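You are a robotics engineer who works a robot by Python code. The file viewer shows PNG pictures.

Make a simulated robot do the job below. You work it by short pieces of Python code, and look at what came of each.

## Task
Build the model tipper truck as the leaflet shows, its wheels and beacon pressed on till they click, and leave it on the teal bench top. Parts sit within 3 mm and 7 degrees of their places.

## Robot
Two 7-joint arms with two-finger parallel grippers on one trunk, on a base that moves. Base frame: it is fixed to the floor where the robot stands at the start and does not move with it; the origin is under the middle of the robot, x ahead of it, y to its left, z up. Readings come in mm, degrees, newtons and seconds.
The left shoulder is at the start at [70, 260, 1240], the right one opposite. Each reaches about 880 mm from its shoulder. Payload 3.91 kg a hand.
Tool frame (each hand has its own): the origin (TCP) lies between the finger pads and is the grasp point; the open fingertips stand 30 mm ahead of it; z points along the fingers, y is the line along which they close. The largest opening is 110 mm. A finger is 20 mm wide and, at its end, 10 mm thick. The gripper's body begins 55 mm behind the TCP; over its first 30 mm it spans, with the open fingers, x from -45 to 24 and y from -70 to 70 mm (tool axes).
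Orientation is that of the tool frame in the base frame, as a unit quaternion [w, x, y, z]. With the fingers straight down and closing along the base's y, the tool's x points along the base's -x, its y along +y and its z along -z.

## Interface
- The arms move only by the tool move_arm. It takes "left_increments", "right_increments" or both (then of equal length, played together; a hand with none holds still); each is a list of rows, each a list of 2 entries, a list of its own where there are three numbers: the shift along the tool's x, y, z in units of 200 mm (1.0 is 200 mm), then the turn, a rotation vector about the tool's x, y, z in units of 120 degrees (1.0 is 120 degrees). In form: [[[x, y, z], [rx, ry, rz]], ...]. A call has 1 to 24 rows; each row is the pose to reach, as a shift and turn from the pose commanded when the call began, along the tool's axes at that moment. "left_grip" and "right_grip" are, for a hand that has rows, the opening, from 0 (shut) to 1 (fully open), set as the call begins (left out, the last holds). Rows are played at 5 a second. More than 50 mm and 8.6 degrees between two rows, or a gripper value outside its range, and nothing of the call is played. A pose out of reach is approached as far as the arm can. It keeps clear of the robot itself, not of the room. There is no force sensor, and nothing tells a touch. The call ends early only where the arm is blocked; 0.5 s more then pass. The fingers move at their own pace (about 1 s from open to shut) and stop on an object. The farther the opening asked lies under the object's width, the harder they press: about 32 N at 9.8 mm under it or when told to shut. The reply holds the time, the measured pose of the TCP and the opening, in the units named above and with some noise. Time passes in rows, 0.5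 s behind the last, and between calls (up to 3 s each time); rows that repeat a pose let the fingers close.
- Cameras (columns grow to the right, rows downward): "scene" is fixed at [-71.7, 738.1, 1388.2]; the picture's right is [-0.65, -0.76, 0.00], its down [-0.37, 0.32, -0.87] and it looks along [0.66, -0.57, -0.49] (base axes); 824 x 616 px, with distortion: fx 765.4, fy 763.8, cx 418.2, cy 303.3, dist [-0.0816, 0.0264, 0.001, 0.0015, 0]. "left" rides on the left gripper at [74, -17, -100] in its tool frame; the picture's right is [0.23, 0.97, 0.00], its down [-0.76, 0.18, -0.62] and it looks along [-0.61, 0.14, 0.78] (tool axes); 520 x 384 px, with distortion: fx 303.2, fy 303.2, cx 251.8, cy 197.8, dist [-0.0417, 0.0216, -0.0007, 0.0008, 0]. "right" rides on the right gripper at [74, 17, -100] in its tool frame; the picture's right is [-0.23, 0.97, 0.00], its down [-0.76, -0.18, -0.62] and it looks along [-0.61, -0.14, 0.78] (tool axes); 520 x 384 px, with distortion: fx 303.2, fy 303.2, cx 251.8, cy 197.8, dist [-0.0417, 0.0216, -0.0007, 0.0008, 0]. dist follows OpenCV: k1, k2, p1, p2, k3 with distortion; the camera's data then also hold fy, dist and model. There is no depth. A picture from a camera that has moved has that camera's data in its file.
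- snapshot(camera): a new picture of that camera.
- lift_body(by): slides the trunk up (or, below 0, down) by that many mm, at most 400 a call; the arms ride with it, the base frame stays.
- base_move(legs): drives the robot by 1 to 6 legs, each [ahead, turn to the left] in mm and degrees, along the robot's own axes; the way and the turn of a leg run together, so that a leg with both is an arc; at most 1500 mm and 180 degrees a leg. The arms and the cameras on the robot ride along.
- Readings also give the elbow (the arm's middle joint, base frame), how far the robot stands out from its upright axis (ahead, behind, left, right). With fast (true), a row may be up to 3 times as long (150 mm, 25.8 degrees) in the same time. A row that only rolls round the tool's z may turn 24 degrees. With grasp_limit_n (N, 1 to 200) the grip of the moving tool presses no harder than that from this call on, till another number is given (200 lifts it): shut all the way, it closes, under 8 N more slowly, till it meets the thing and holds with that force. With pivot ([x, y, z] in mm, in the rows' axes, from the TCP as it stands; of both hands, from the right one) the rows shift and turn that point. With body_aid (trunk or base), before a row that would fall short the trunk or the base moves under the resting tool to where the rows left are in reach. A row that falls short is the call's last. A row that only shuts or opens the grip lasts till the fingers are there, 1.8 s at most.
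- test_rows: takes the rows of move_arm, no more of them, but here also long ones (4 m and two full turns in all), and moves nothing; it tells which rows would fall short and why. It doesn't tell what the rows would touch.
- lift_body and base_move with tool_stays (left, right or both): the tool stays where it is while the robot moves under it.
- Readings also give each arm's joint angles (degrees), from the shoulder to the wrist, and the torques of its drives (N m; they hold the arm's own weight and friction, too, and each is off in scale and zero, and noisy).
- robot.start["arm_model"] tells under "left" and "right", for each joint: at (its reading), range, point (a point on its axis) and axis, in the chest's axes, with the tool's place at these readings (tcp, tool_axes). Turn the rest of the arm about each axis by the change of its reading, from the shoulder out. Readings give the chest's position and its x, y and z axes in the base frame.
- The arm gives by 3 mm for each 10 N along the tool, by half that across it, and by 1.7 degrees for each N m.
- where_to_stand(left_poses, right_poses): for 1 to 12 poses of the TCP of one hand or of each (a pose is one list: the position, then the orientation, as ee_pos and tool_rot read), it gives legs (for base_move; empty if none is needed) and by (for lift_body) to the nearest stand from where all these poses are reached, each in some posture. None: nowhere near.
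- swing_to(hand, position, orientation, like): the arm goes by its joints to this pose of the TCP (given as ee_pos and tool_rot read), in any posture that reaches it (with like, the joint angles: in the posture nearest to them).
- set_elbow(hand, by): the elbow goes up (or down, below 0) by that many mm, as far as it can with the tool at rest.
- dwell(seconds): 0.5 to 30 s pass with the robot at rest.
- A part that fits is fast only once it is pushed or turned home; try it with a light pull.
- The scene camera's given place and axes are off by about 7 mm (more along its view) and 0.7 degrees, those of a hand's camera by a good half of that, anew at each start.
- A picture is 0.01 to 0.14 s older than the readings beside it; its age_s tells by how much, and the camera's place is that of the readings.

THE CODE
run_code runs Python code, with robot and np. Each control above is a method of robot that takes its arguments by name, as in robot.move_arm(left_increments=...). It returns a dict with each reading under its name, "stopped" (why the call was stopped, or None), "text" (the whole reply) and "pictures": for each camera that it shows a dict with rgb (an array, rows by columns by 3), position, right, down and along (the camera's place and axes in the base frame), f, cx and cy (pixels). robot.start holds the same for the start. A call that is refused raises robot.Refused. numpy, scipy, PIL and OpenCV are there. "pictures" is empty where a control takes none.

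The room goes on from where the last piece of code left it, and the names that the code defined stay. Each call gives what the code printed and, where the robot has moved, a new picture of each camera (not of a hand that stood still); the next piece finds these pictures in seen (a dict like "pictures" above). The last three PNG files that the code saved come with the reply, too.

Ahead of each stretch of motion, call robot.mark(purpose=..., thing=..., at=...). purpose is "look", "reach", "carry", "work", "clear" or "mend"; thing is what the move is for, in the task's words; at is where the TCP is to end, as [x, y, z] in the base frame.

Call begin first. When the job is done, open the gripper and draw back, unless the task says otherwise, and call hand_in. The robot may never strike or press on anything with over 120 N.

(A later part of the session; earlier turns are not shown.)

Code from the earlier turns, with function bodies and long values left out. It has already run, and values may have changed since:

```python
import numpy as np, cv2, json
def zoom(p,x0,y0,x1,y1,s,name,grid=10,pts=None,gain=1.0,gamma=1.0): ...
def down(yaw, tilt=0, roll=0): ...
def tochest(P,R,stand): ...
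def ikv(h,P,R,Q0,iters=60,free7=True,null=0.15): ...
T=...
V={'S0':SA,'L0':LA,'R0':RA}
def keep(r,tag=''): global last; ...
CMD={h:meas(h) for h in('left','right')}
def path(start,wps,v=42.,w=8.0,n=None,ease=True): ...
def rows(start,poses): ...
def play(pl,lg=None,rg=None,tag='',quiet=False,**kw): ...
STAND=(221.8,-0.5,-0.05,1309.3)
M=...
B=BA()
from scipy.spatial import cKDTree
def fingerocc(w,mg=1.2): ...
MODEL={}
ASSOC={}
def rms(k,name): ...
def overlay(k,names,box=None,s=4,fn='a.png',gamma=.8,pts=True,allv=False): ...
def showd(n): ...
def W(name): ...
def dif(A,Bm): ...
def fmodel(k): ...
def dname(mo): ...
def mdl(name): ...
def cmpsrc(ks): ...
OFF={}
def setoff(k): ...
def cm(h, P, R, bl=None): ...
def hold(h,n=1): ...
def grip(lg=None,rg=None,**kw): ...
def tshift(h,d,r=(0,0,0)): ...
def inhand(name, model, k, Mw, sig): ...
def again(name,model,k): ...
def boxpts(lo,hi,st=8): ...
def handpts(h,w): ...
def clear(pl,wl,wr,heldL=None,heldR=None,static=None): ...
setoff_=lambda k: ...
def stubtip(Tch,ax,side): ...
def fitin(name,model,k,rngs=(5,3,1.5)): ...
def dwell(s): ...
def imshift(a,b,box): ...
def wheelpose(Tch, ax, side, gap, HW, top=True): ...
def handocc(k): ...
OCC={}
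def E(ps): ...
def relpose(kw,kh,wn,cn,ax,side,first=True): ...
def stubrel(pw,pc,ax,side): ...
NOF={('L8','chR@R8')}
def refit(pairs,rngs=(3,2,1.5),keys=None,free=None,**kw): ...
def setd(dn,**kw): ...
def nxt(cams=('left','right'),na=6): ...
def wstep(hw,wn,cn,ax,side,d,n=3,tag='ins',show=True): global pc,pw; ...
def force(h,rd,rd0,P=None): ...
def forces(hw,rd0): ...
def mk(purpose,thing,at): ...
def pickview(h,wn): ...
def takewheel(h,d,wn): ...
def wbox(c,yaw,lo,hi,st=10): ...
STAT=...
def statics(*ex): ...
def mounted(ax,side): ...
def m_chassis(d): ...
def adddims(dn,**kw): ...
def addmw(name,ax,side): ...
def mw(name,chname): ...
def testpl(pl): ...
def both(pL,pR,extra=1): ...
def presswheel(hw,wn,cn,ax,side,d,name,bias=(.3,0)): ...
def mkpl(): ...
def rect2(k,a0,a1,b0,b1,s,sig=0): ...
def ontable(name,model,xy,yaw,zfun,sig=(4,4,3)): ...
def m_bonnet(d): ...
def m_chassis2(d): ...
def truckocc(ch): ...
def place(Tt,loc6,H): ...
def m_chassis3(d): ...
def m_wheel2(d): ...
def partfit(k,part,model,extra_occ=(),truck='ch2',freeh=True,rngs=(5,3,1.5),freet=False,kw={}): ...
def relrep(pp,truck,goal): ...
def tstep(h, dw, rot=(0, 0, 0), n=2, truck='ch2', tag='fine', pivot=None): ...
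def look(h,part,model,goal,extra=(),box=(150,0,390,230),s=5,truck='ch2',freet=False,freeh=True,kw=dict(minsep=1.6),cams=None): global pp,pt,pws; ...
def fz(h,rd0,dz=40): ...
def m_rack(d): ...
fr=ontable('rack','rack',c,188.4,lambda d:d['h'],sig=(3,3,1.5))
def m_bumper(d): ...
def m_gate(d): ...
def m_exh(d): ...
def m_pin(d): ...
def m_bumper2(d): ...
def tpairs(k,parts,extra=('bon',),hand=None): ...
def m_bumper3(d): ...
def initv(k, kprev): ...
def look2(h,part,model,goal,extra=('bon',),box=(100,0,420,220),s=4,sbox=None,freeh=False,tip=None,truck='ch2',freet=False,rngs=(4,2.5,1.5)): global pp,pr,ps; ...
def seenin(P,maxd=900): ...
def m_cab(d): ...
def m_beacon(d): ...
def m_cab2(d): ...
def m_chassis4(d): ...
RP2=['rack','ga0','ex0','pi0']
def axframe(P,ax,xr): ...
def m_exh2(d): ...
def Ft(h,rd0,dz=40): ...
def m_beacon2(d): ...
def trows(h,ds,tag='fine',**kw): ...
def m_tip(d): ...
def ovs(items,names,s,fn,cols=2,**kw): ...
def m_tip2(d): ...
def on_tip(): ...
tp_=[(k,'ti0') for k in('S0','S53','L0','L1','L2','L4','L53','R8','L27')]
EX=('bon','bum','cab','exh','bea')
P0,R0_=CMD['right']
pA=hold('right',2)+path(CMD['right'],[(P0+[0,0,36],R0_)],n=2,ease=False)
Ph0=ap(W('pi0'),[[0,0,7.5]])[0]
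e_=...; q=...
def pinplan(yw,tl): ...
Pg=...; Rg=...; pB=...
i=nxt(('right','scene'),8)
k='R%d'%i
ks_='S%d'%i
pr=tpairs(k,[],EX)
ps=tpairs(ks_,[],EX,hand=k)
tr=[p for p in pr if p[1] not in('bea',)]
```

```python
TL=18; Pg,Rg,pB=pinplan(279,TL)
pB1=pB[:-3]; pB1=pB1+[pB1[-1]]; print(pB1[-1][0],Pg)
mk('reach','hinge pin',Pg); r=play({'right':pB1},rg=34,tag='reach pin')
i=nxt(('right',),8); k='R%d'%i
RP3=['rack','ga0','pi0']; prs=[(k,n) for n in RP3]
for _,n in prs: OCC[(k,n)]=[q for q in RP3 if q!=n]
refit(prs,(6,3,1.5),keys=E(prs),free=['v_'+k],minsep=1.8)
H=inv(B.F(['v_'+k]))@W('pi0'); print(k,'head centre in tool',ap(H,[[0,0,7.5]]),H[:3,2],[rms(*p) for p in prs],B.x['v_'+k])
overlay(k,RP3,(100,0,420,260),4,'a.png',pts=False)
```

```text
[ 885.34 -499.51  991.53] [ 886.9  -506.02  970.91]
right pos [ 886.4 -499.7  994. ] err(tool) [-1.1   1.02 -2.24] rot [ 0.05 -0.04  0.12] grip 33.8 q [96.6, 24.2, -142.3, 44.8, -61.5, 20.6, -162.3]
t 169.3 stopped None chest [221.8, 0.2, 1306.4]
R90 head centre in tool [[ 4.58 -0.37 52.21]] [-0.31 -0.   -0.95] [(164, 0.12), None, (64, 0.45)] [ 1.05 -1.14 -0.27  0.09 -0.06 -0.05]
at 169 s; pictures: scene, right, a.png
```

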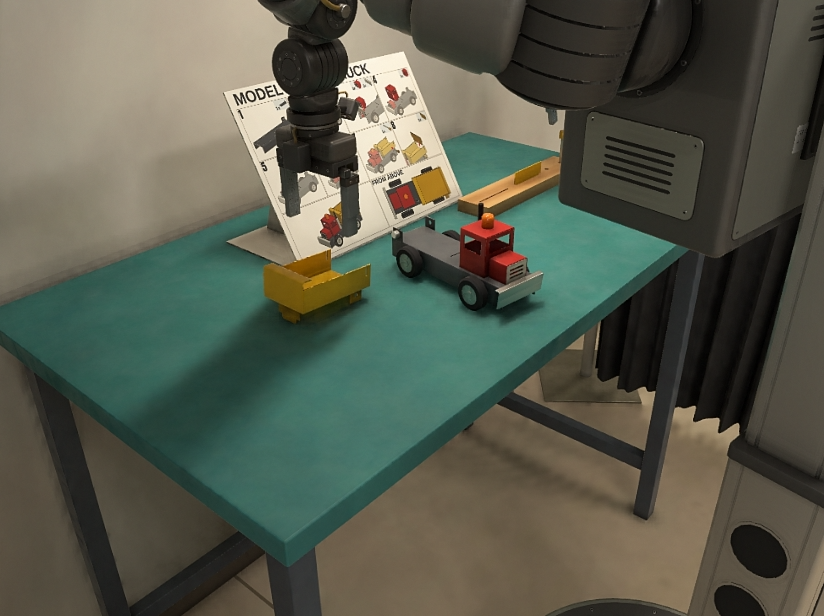

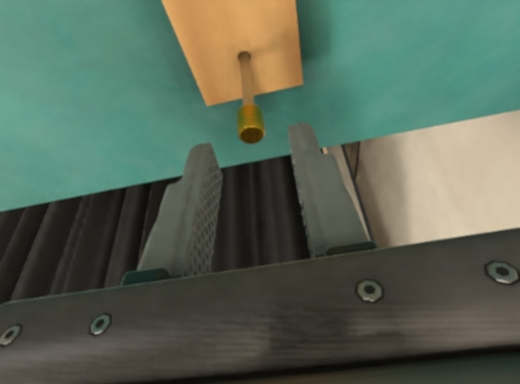

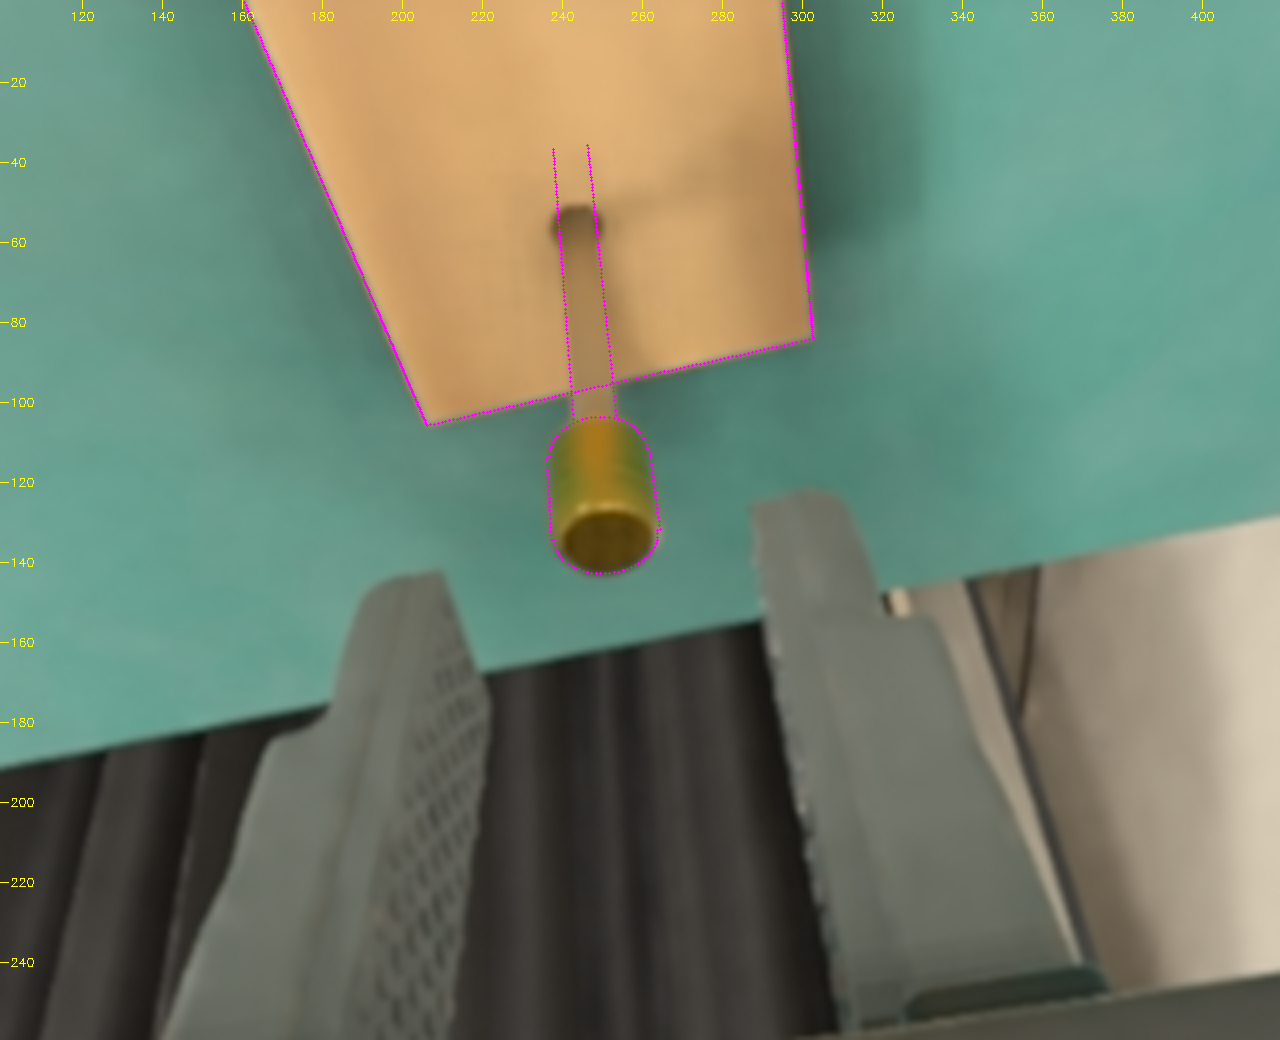

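```python
r=play({'right':[tshift('right',[.8,-.1,12]),tshift('right',[1.5,-.2,24.2]),tshift('right',[1.5,-.2,24.2])]},tag='reach pin')
i=nxt(('right',),8); k='R%d'%i; prs=[(k,n) for n in RP3]
for _,n in prs: OCC[(k,n)]=[q for q in RP3 if q!=n]
refit(prs,(5,3,1.5),keys=E(prs),free=['v_'+k],minsep=1.8)
al=[(k_,n) for k_ in('S0','R2','R72','R73','R90',k) for n in RP3]
for k_,n in al: OCC[(k_,n)]=[q for q in RP2 if q!=n and (q!='ex0' or k_ not in('R90',k))]
refit(al,(1.5,1.5),keys=E(al)+['rack_on'],free=fr+['pi0','d_pin']+['v_'+k_ for k_ in('R2','R72','R73','R90',k)],minsep=1.8,step=1.5); showd('d_pin'); print(W('pi0')[:3,3],B.x['pi0'],B.sd('pi0'))
H=inv(B.F(['v_'+k]))@W('pi0'); print(k,'head centre in tool',ap(H,[[0,0,7.5]]),H[:3,2],[rms(*p) for p in prs],B.x['v_'+k])
overlay(k,RP3,(180,30,330,200),6,'a.png',pts=False)
```

```text
right pos [ 886.3 -505.7  972.4] err(tool) [-1.55  0.18 -4.07] rot [ 0.08 -0.19  0.2 ] grip 33.8 q [93.6, 23.8, -142.8, 42.1, -59.3, 21.0, -162.3]
t 170.4 stopped None chest [222.0, 0.1, 1306.4]
d_pin {'rh': '6.78(0.02)', 'hh': '14.91(0.09)', 'r': '2.96(0.02)', 'L': '79.97(5.00)'}
[ 887.96 -512.14  937.1 ] [-0.11  0.36  0.6   0.02  0.07  0.  ] [0.11 0.21 0.16 0.08 0.09 0.  ]
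R91 head centre in tool [[ 1.97  0.79 28.58]] [-0.31 -0.   -0.95] [(297, 0.08), None, (128, 0.19)] [ 0.66 -0.35  0.39  0.07 -0.05 -0.03]
at 170 s; pictures: scene, right, a.png
```

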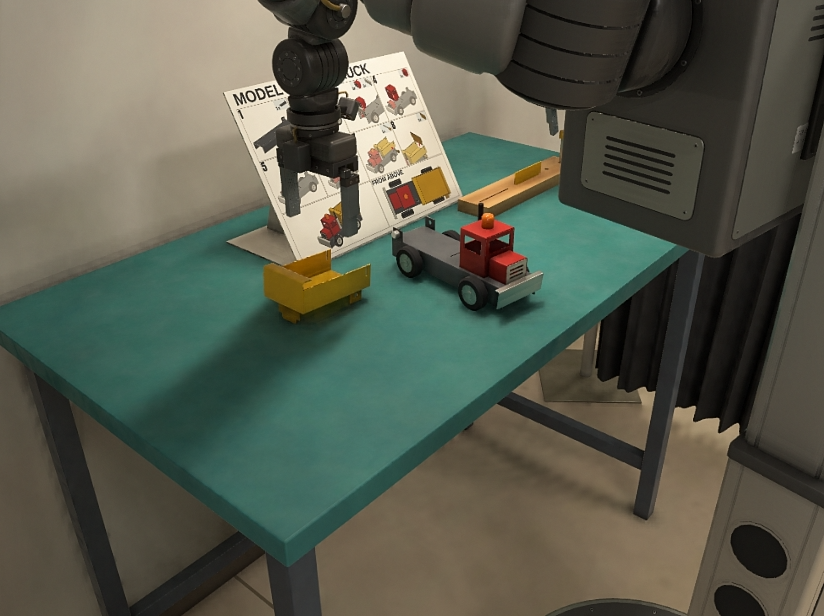

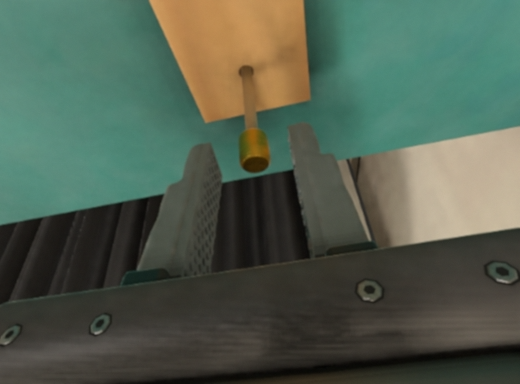

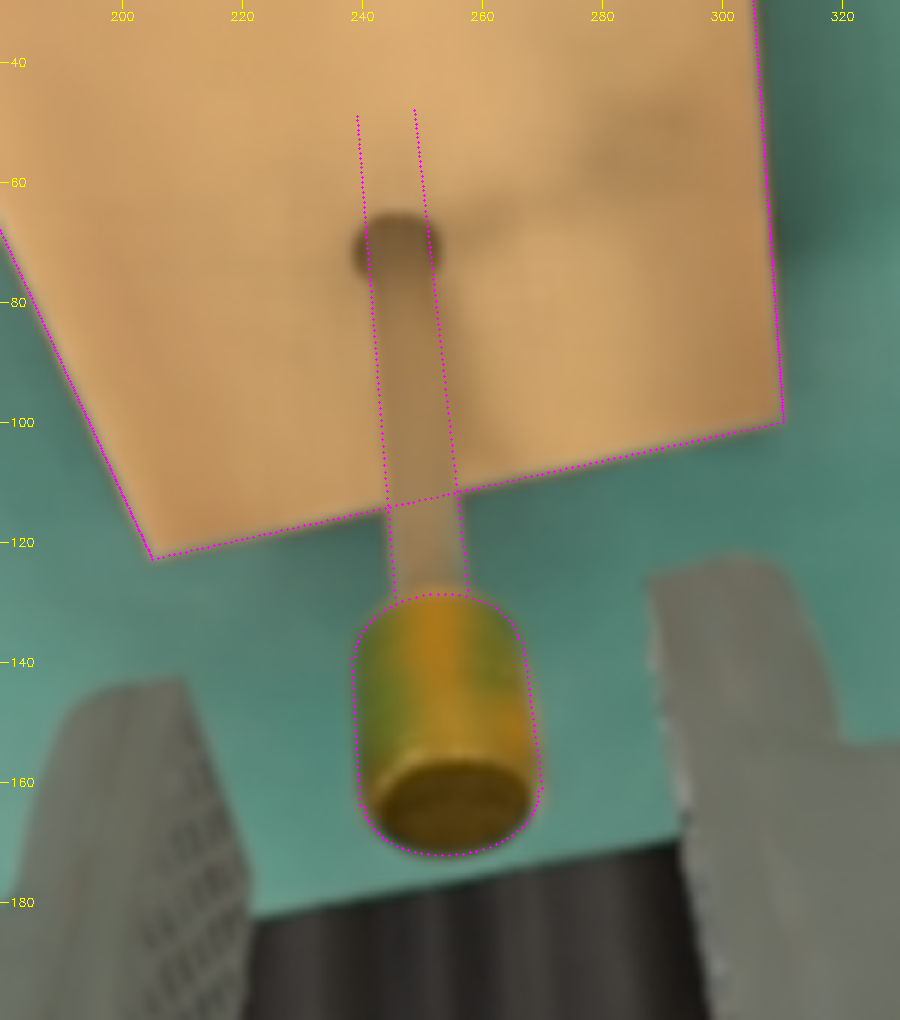

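```python
r=play({'right':[tshift('right',[-.2,.5,1.8])]},tag='reach pin',quiet=True)
i=nxt(('right',),8); k='R%d'%i; prs=[(k,n) for n in RP3]
for _,n in prs: OCC[(k,n)]=[q for q in RP3 if q!=n]
refit(prs,(5,3,1.5),keys=E(prs),free=['v_'+k],minsep=1.8)
H=inv(B.F(['v_'+k]))@W('pi0'); hcn=ap(H,[[0,0,7.5]])[0]; print(k,'head centre in tool',hcn,H[:3,2])
if 23.5<hcn[2]<28.2 and abs(hcn[1])<1.6:
    rd0=dict(last); r=play({'right':hold('right',3)},rg=0,tag='grip pin'); print(force('right',last,rd0))
    i=nxt(('right',),8); kg='R%d'%i; H[1,3]=0
    Hp=axframe(H[:3,3],H[:3,2],np.array([0,1.,0])); B.frame('h_pin',Hp,[.5,.7,.7,1,1,0]); p=again('pin','pin',kg); NOF.add(p) if isinstance(NOF,set) else NOF.append(p)
    fo=lambda k:ap(B.F(['v_'+k]),fingerocc(V[k]['rd'][V[k]['cam']+'_grip_width'],0.).reshape(-1,3)).reshape(-1,3,3)
    OCC[p]=[fo(kg),'rack']; refit([p],(3,1.5),keys=E([p]),free=['h_pin'],minsep=1.2,step=1.2); print(B.x['h_pin'],B.sd('h_pin'),rms(*p))
    overlay(kg,[p[1]],(200,40,310,200),6,'a.png')
```

```text
R92 head centre in tool [ 1.59  0.36 25.32] [-0.31 -0.   -0.95]
right pos [ 887.7 -505.8  968.2] err(tool) [-0.35  1.05 -1.77] rot [ 0.08 -0.19  0.2 ] grip 12.6 q [93.1, 23.5, -143.0, 41.3, -59.0, 21.3, -162.4]
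t 172.1 stopped None chest [222.3, -0.5, 1306.3]
[ 0.03  0.36 -0.07]
[-0.1   0.22  0.15  0.51 -0.46  0.  ] [0.09 0.33 0.31 0.92 0.21 0.  ] (106, 0.23)
at 172 s; pictures: scene, right, a.png
```

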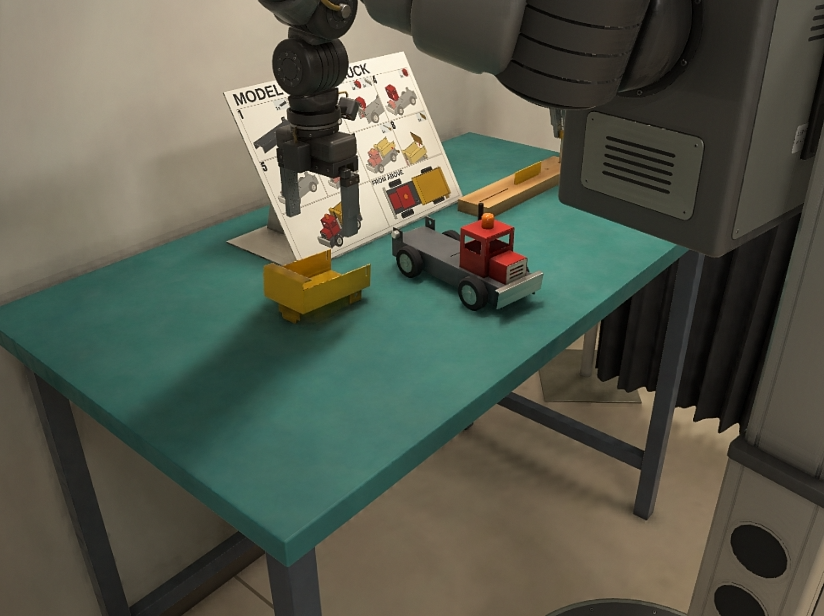

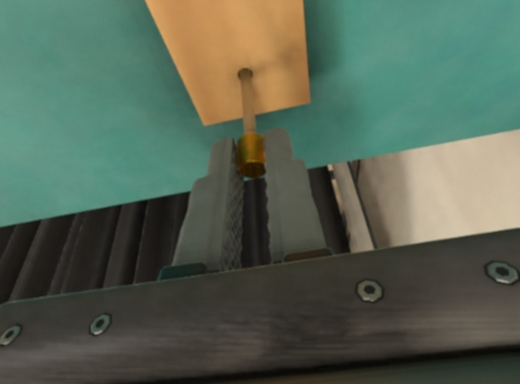

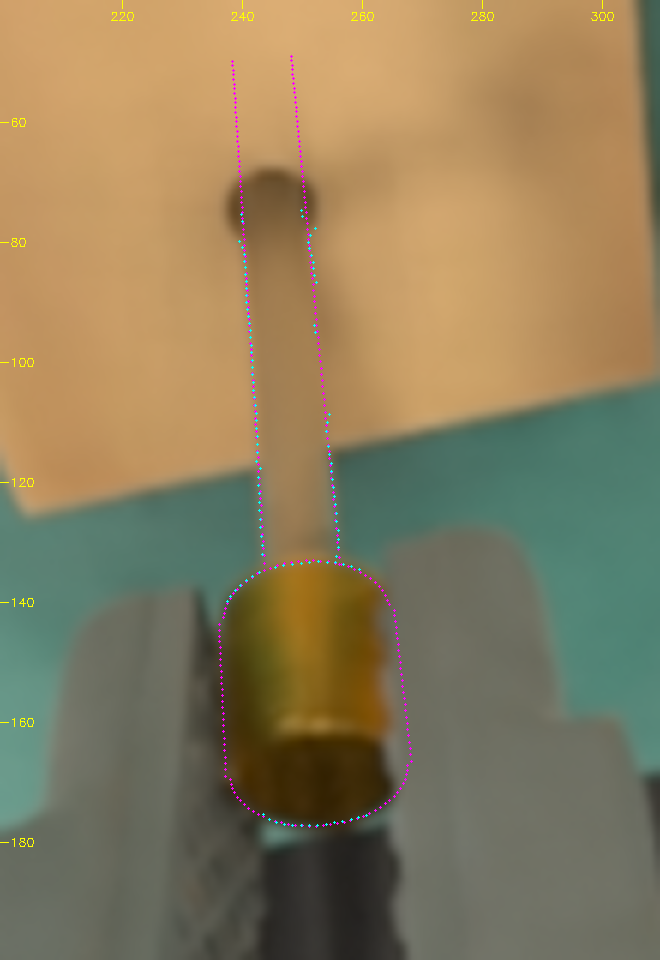

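```python
B.sg['h_pin'][3]=.25; B.x['h_pin'][3]=0; refit([p],(1.5,),keys=E([p]),free=['h_pin'],minsep=1.2,step=1.2); Hp=B.F(['h_pin']); print(B.x['h_pin'],Hp[:3,3],Hp[:3,2])
RPIN=np.array([[-1.,0,0],[0,0,1],[0,1,0]]).T
def pinpose(Y,dX=0,dZ=0,H=None): Mx=W('ch2')@T([-226.0+dX,Y,10+dZ],RPIN)@inv(B.F(['h_pin']) if H is None else H); return Mx[:3,3],Mx[:3,:3]
Pw,Rw=pinpose(141); print(Pw,Rw.round(3))
from scipy.spatial.transform import Rotation as Rot_
def slerp(Ra,Rb,t): return Ra@Rot_.from_rotvec(Rot_.from_matrix(Ra.T@Rb).as_rotvec()*t).as_matrix()
P0,R0_=CMD['right']; OFF['right']=np.array([0.5,.2,0.5,0,0,0]); STAT.pop('pin')
p1=path(CMD['right'],[(P0+[0,0,33],R0_)],n=3,ease=False)
p2=path(p1[-1],[(P0+[-35,35,62],slerp(R0_,Rw,.13),25),(np.array([785,-290,990.]),slerp(R0_,Rw,.75),40),cm('right',Pw+[0,-14,10],Rw,8),cm('right',Pw,Rw)],v=36,w=7.5)
pl={'right':p1+p2+[p2[-1]]}; print(np.array([p[0] for p in pl['right']]).round(0).T); testpl(pl)
heldp=ap(Hp,boxpts([-3,-3,-80],[3,3,0],3)); clear(pl,104,13,heldR=heldp,static=statics())
```

```text
[-0.1   0.22  0.19  0.04 -0.39  0.  ] [ 4.08 -0.1  32.2 ] [-0.31 -0.01 -0.95]
[ 771.44 -172.72  922.48] [[-0.01  1.   -0.01]
 [ 0.31  0.01  0.95]
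 [ 0.95  0.   -0.31]]
[[ 887.  887.  887.  875.  855.  843.  835.  826.  817.  808.  800.  791.  784.  779.  775.  771.  771.  771.]
 [-506. -506. -506. -494. -472. -449. -425. -401. -377. -354. -330. -305. -277. -247. -216. -186. -173. -173.]
 [ 977.  988.  999. 1009. 1023. 1024. 1019. 1014. 1009. 1003.  998.  992.  982.  966.  948.  931.  922.  922.]]
18 rows: every row is in reach
LR gap / height L / height R / static L,R
[[471 471 471 464 454 445 432 421 411 402 372 340 309 281 258 239 237 237]
 [122 122 122 122 122 122 122 122 122 122 122 122 122 122 122 122 122 122]
 [  5  16  27  37  51  54  54  55  57  61  67  72  74  71  66  45  36  36]
 [ 44  44  44  44  44  44  44  44  44  44  44  44  44  44  44  44  44  44]
 [  1   2   1  10  25  22  26  28  31  36  42  48  61  50  41  19  10  10]]
at 172 s; pictures: scene
```

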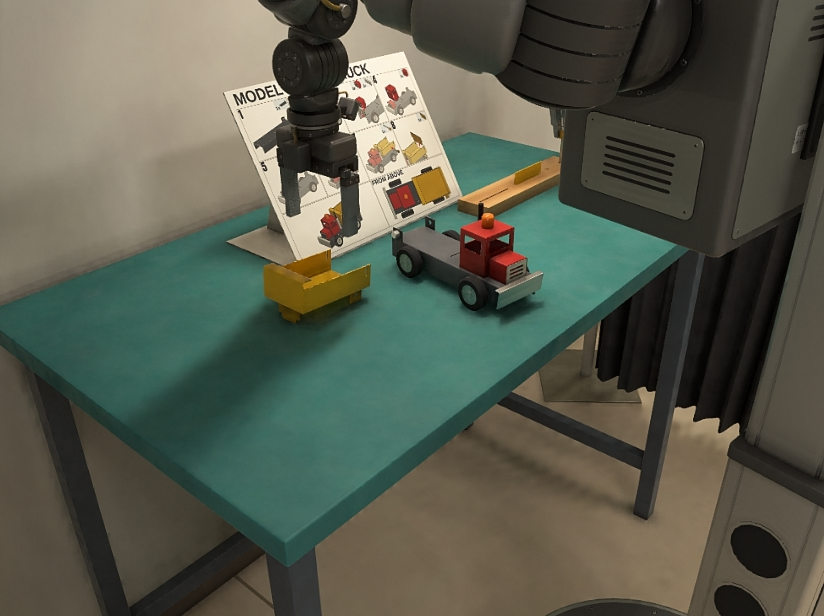

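```python
p1=path(CMD['right'],[(P0+[0,0,35],R0_)],n=3,ease=False)
p2=path(p1[-1],[(P0+[-35,35,62],slerp(R0_,Rw,.13),25),(np.array([785,-290,990.]),slerp(R0_,Rw,.75),40),cm('right',Pw+[0,-14,10],Rw,8),cm('right',Pw,Rw)],v=36,w=7.5)
pl={'right':p1+p2+[p2[-1]]}
mk('carry','hinge pin',Pw); r=play(pl,tag='carry pin')
i=nxt(('right','scene'),8); k='R%d'%i; ks_='S%d'%i; print(k)
zoom(V[k],0,0,520,260,3,'a.png',20,gamma=.8); zoom(V[ks_],370,170,540,310,7,'b.png',10,gamma=.8)
```

```text
right pos [ 769.8 -172.   922.9] err(tool) [ 1.17 -1.13  0.6 ] rot [-0.09 -0.15 -0.03] grip 12.6 q [59.2, 40.9, -90.8, 72.6, -22.9, 46.9, -140.0]
t 176.0 stopped None chest [222.1, 0.2, 1310.2]
R94
at 176 s; pictures: scene, right, a.png, b.png
```

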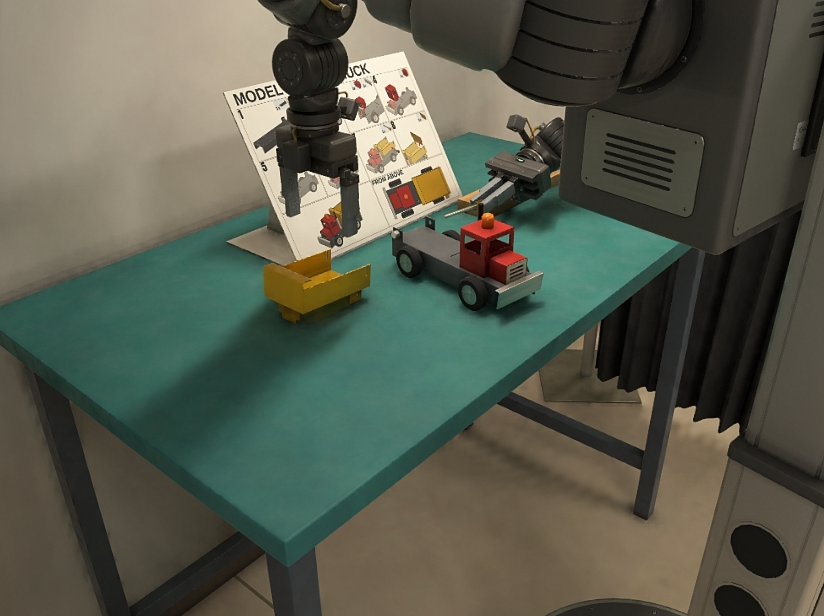

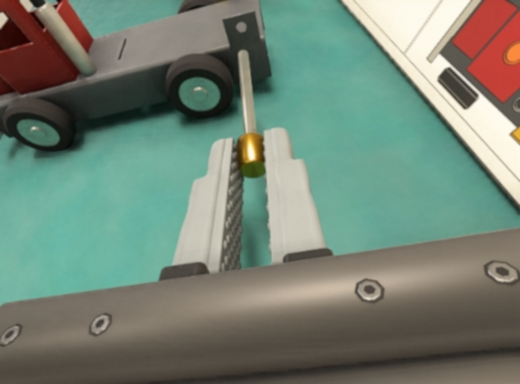

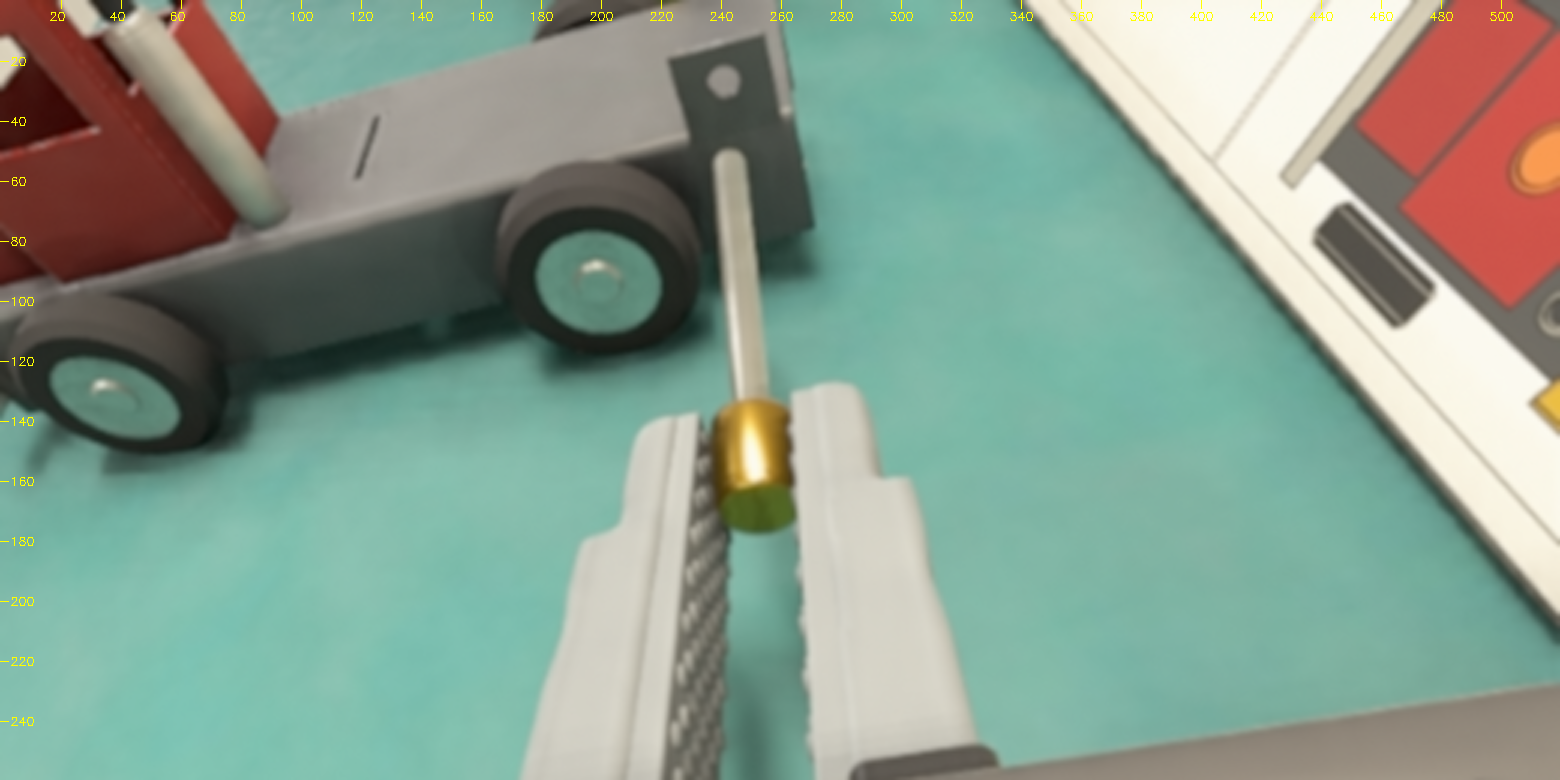

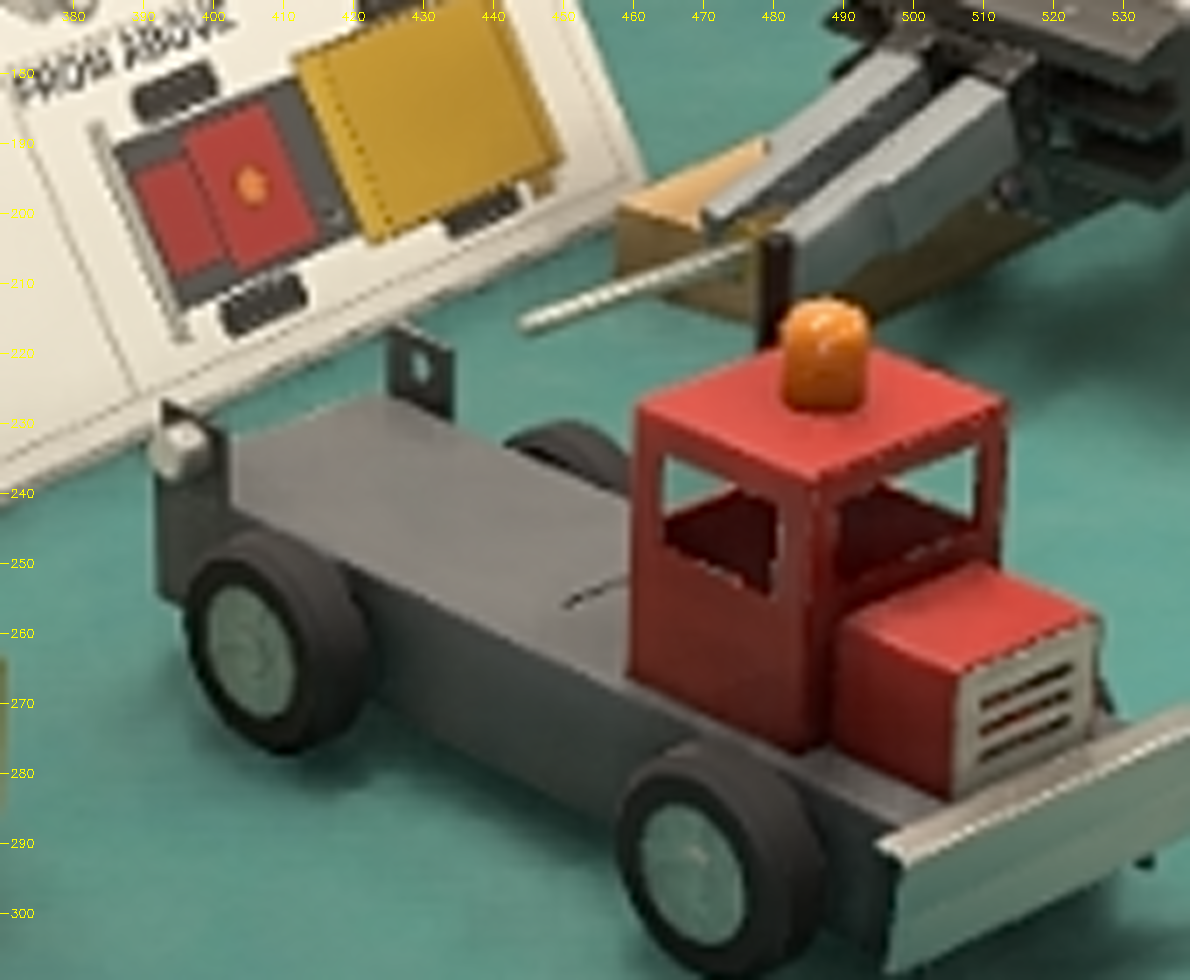

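```python
def m_pin2(d):
    m=M(); L=d['L']; m.cyl((0,0,0),(0,0,d['hh']),2,d['rh']); m.circ((0,0,d['hh']),2,d['rh']-.3,sel='far'); m.circ((0,0,0),2,d['rh']-.3,sel='near'); m.cyl((0,0,-L+1),(0,0,0),2,d['r'],solid=False)
    m.solid((0,0,-L+1.2),(0,0,0),2,d['r']*.9); m.circ((0,0,-L+.7),2,d['r']*.93,sel='near',w=1.); return m
MODEL['pin']=m_pin2; setd('d_pin',L=(76,3))
k='R94'; ks_='S94'; pp=again('pin','pin',k); nb=pp[1]; pr=tpairs(k,[nb],EX); ps=tpairs(ks_,[nb],EX,hand=k); tr=[p for p in pr if p[1]!=nb]
NOF.add(pp) if isinstance(NOF,set) else NOF.append(pp); OCC[pp]=[fo(k)]
refit(tr,(5,3,1.5),keys=E(tr),free=['v_'+k],minsep=1.6)
for a in('rh','hh','r'): setd('d_pin',**{a:(B.d('d_pin')[a],.03)})
refit([pp,(ks_,nb)],(3,2),keys=E([pp,(ks_,nb)]),free=['h_pin','d_pin'],minsep=1.2,step=1.2)
refit(pr+ps,(1.5,1.5),keys=E(pr+ps),free=['v_'+k,'h_pin','d_pin'],minsep=1.3,step=1.2); showd('d_pin'); print(B.x['h_pin'],B.sd('h_pin'),B.x['v_'+k],[(p[1],rms(*p)) for p in pr],rms(ks_,nb))
def pinrep(nb):
    Mx=inv(W('ch2'))@W(nb); L=B.d('d_pin')['L']; tip=ap(Mx,[[0,0,-L]])[0]; ax=-Mx[:3,2]; at=lambda Y:(tip+ax*(Y-tip[1])/ax[1]-[-226.02,0,9.97])[[0,2]].round(2)
    print('  head Y %.2f tip Y %.2f | axis error (X,Z) at tip'%(Mx[1,3],tip[1]),at(tip[1]),'at left lug',at(35),'at right lug',at(-34),'slope deg',np.degrees(ax[[0,2]]).round(2)); return tip,ax
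pinrep(nb)
overlay(k,[nb,'ch2'],(205,0,285,100),11,'a.png'); overlay(ks_,[nb,'ch2'],(385,195,485,260),12,'b.png')
```

```text
d_pin {'rh': '6.81(0.03)', 'hh': '14.92(0.03)', 'r': '2.96(0.02)', 'L': '73.34(0.44)'}
[ 0.17  1.45  1.2   0.05 -0.03  0.  ] [0.06 0.2  0.2  0.2  0.08 0.  ] [ 0.46  1.32  0.2   0.12 -0.   -0.15] [('ch2', (394, 0.66)), ('FR/ch2', None), ('RR/ch2', (10, 0.91)), ('RL/ch2', (251, 0.38)), ('FL/ch2', (234, 0.39)), ('bon', None), ('bum', None), ('cab', (133, 0.59)), ('exh', (140, 0.53)), ('bea', None), ('pin@R94', (188, 0.36))] (56, 1.02)
  head Y 141.82 tip Y 68.48 | axis error (X,Z) at tip [-0.17  2.18] at left lug [0.12 2.12] at right lug [0.73 1.99] slope deg [ 0.5 -0.1]
at 176 s; pictures: a.png, b.png
```

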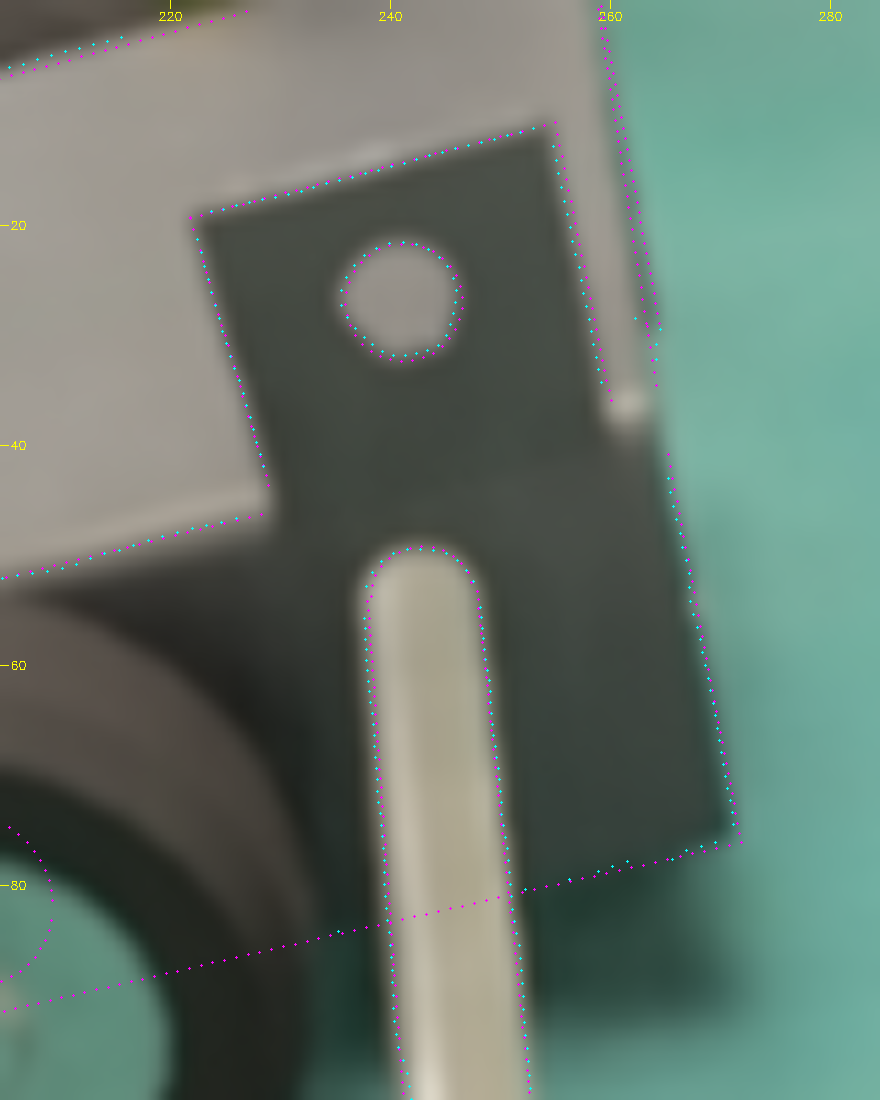

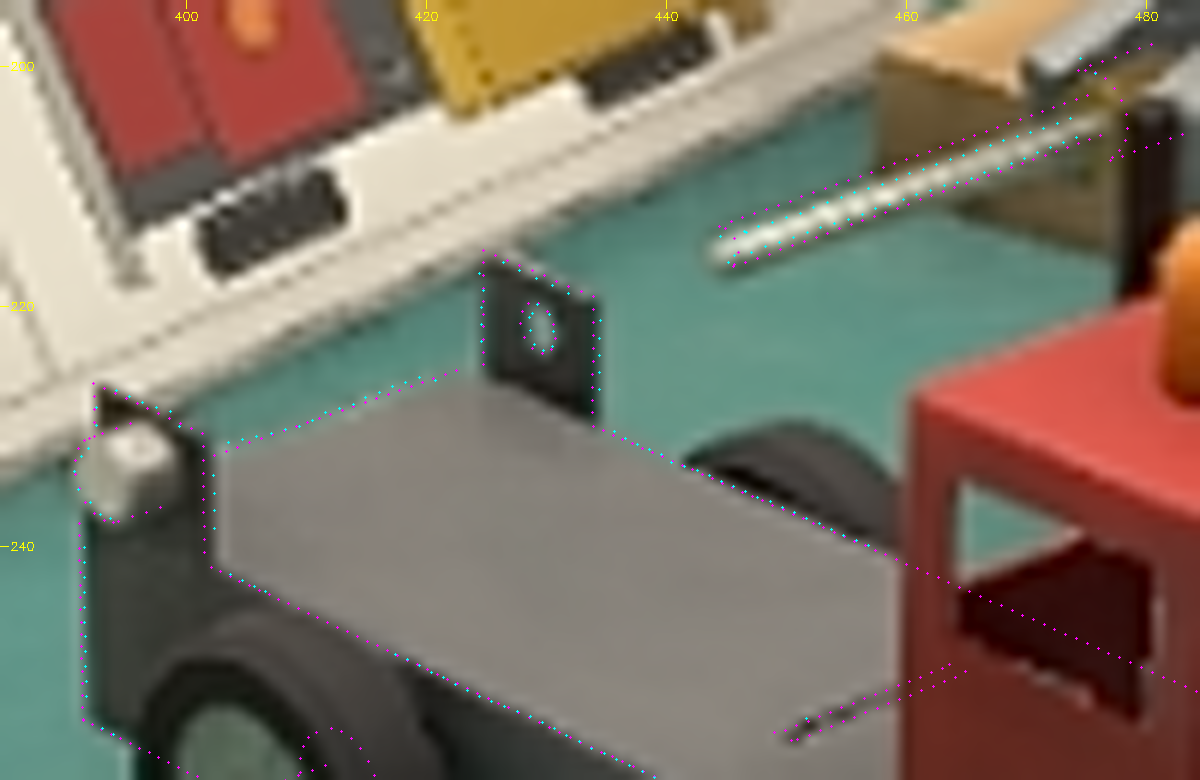

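```python
# pose in hand from the rack-referenced view after gripping
k3='R93'; prs=[(k3,'rack')]; OCC[(k3,'rack')]=['pi0']; refit(prs,(4,2,1.5),keys=E(prs),free=['v_'+k3],minsep=1.8,step=1.5)
H3=inv(B.F(['v_'+k3]))@W('pi0'); print('rack-referenced',H3[:3,3],H3[:3,2],'start',B.T0['h_pin'][:3,3])
B.x['h_pin'][:]=[0,0.1,0.1,0,-.2,0]; B.sg['h_pin'][:3]=[.5,.3,.3]; B.obs.pop(('e',ks_,nb),None); setd('d_pin',L=(75,3))
both_=[pp,('R93','pin@R93')]
refit(both_,(3,2,1.5),keys=E(both_),free=['h_pin','d_pin'],minsep=1.2,step=1.2); showd('d_pin'); print(B.x['h_pin'],B.sd('h_pin'),rms(*pp)); pinrep(nb); ASSOC.pop(('e',ks_,nb),None)
overlay(ks_,[nb,'ch2'],(420,195,485,230),20,'b.png',pts=False)
```

```text
rack-referenced [ 4.04  0.22 32.26] [-0.31 -0.   -0.95] start [ 3.93  0.   32.45]
d_pin {'rh': '6.82(0.03)', 'hh': '14.93(0.03)', 'r': '2.99(0.02)', 'L': '74.16(0.62)'}
[-0.03  0.32  0.25  0.07 -0.12  0.  ] [0.05 0.19 0.18 0.24 0.07 0.  ] (192, 0.39)
  head Y 140.87 tip Y 66.72 | axis error (X,Z) at tip [-0.07  1.08] at left lug [0.17 1.03] at right lug [0.67 0.94] slope deg [ 0.42 -0.08]
at 176 s; pictures: b.png
```

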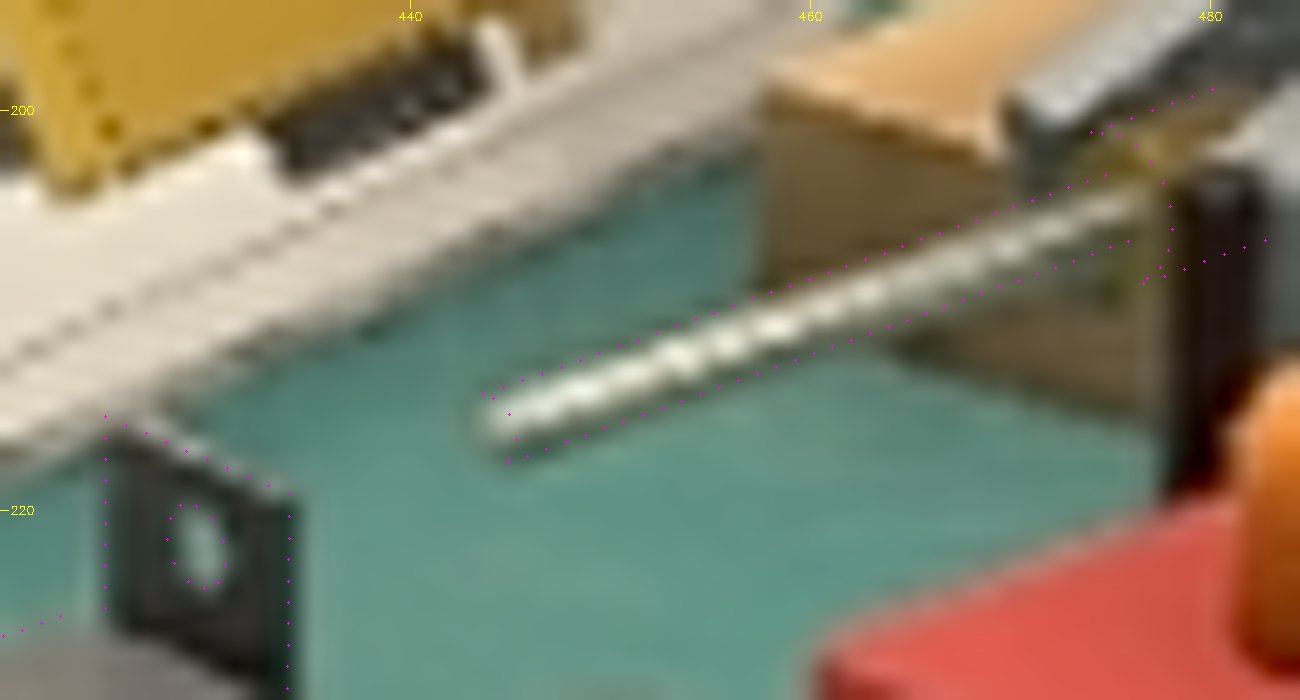

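```python
Hn=T([-55,0,60],rv([0,180,0])); G=W('ti0')@inv(Hn); Pg,Rg=G[:3,3],G[:3,:3]
i=nxt(('left',),8); k='L%d'%i; q=(k,'ti0'); refit([q],(3,1.5),keys=E([q]),free=['v_'+k],minsep=1.5); print(k,'offset now',dif(T(*CMD['left']),B.F(['v_'+k])),rms(*q))
OFF['left']=np.array([0.8,-.3,.6,0,0,0])
pB=path(CMD['left'],[cm('left',Pg-Rg[:,2]*42,Rg,10),cm('left',Pg,Rg)],v=24,w=8); pB+=[pB[-1]]
print(Pg,np.array([p[0] for p in pB]).round(0).T); testpl({'left':pB}); clear({'left':pB},102,13,heldR=heldp,static=statics())
```

```text
L95 offset now [ 1.9  -0.76  1.81 -0.06  0.23  0.14] (399, 0.46)
[743.85 203.78 924.04] [[ 745.  744.  743.  743.  743.  743.]
 [ 194.  199.  202.  203.  204.  204.]
 [1000.  978.  956.  933.  923.  923.]]
6 rows: every row is in reach
LR gap / height L / height R / static L,R
[[227 210 196 184 180 180]
 [109  87  65  42  32  32]
 [ 36  36  36  36  36  36]
 [ 32  10   1   1   1   1]
 [ 10  10  10  10  10  10]]
at 176 s; pictures: scene
```

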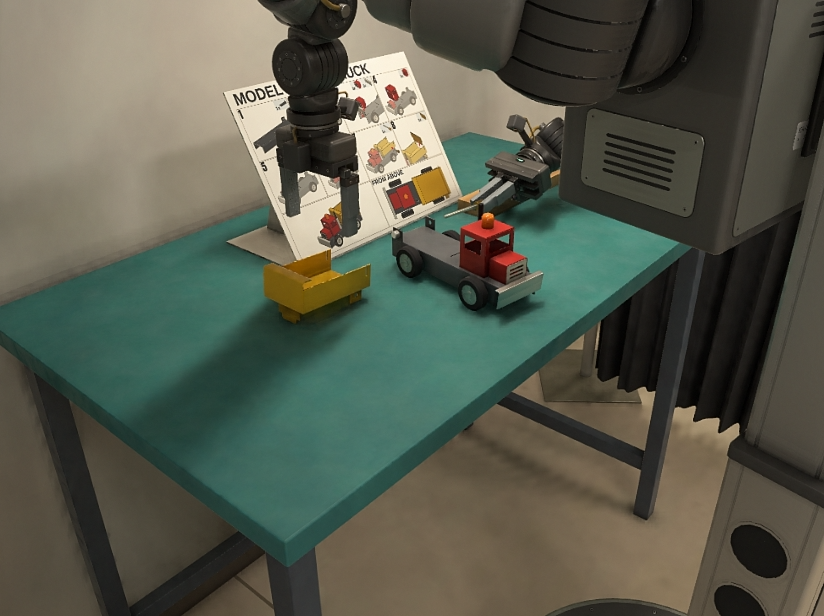

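```python
TIPBOX=np.vstack([boxpts([-121,-41.8,19.5],[9.4,41.8,55.6],4),boxpts([-7,-41,55],[9.4,41,66.2],4),boxpts([-1,-22,-8],[1,22,19],3),boxpts([-112,-33,0],[-88.5,33,19],3)])
STAT['tipper']=ap(W('ti0'),TIPBOX); clear({'left':pB},104,13,heldR=heldp,static=statics())
dmin=min(cKDTree(STAT['tipper']).query(ap(T(*p),handpts('left',104)))[0].min() for p in pB); print(dmin)
if dmin>7:
    mk('reach','tipper body',Pg); r=play({'left':pB},tag='reach tipper')
    i=nxt(('left','scene'),8); k='L%d'%i; q=(k,'ti0'); refit([q],(5,3,1.5),keys=E([q]),free=['v_'+k],minsep=1.5); H=inv(B.F(['v_'+k]))@W('ti0'); print(k,to6(inv(Hn)@H),rms(*q))
    overlay(k,['ti0'],(100,0,420,280),4,'a.png')
```

```text
LR gap / height L / height R / static L,R
[[227 210 196 184 180 180]
 [109  87  65  42  32  32]
 [ 36  36  36  36  36  36]
 [ 51  30  11   9  10  10]
 [ 10  10  10  10  10  10]]
9.475627007909239
left pos [742.8 202.8 922.3] err(tool) [1.31 0.44 1.06] rot [-0.25  0.2  -0.13] grip 104.4 q [95.4, 18.4, -127.9, 94.4, -57.4, 2.1, -96.4]
t 177.4 stopped None chest [222.1, -0.1, 1310.2]
L96 [ 0.79  0.21  1.14 -0.27 -0.21 -0.05] (420, 0.43)
at 177 s; pictures: scene, left, a.png
```

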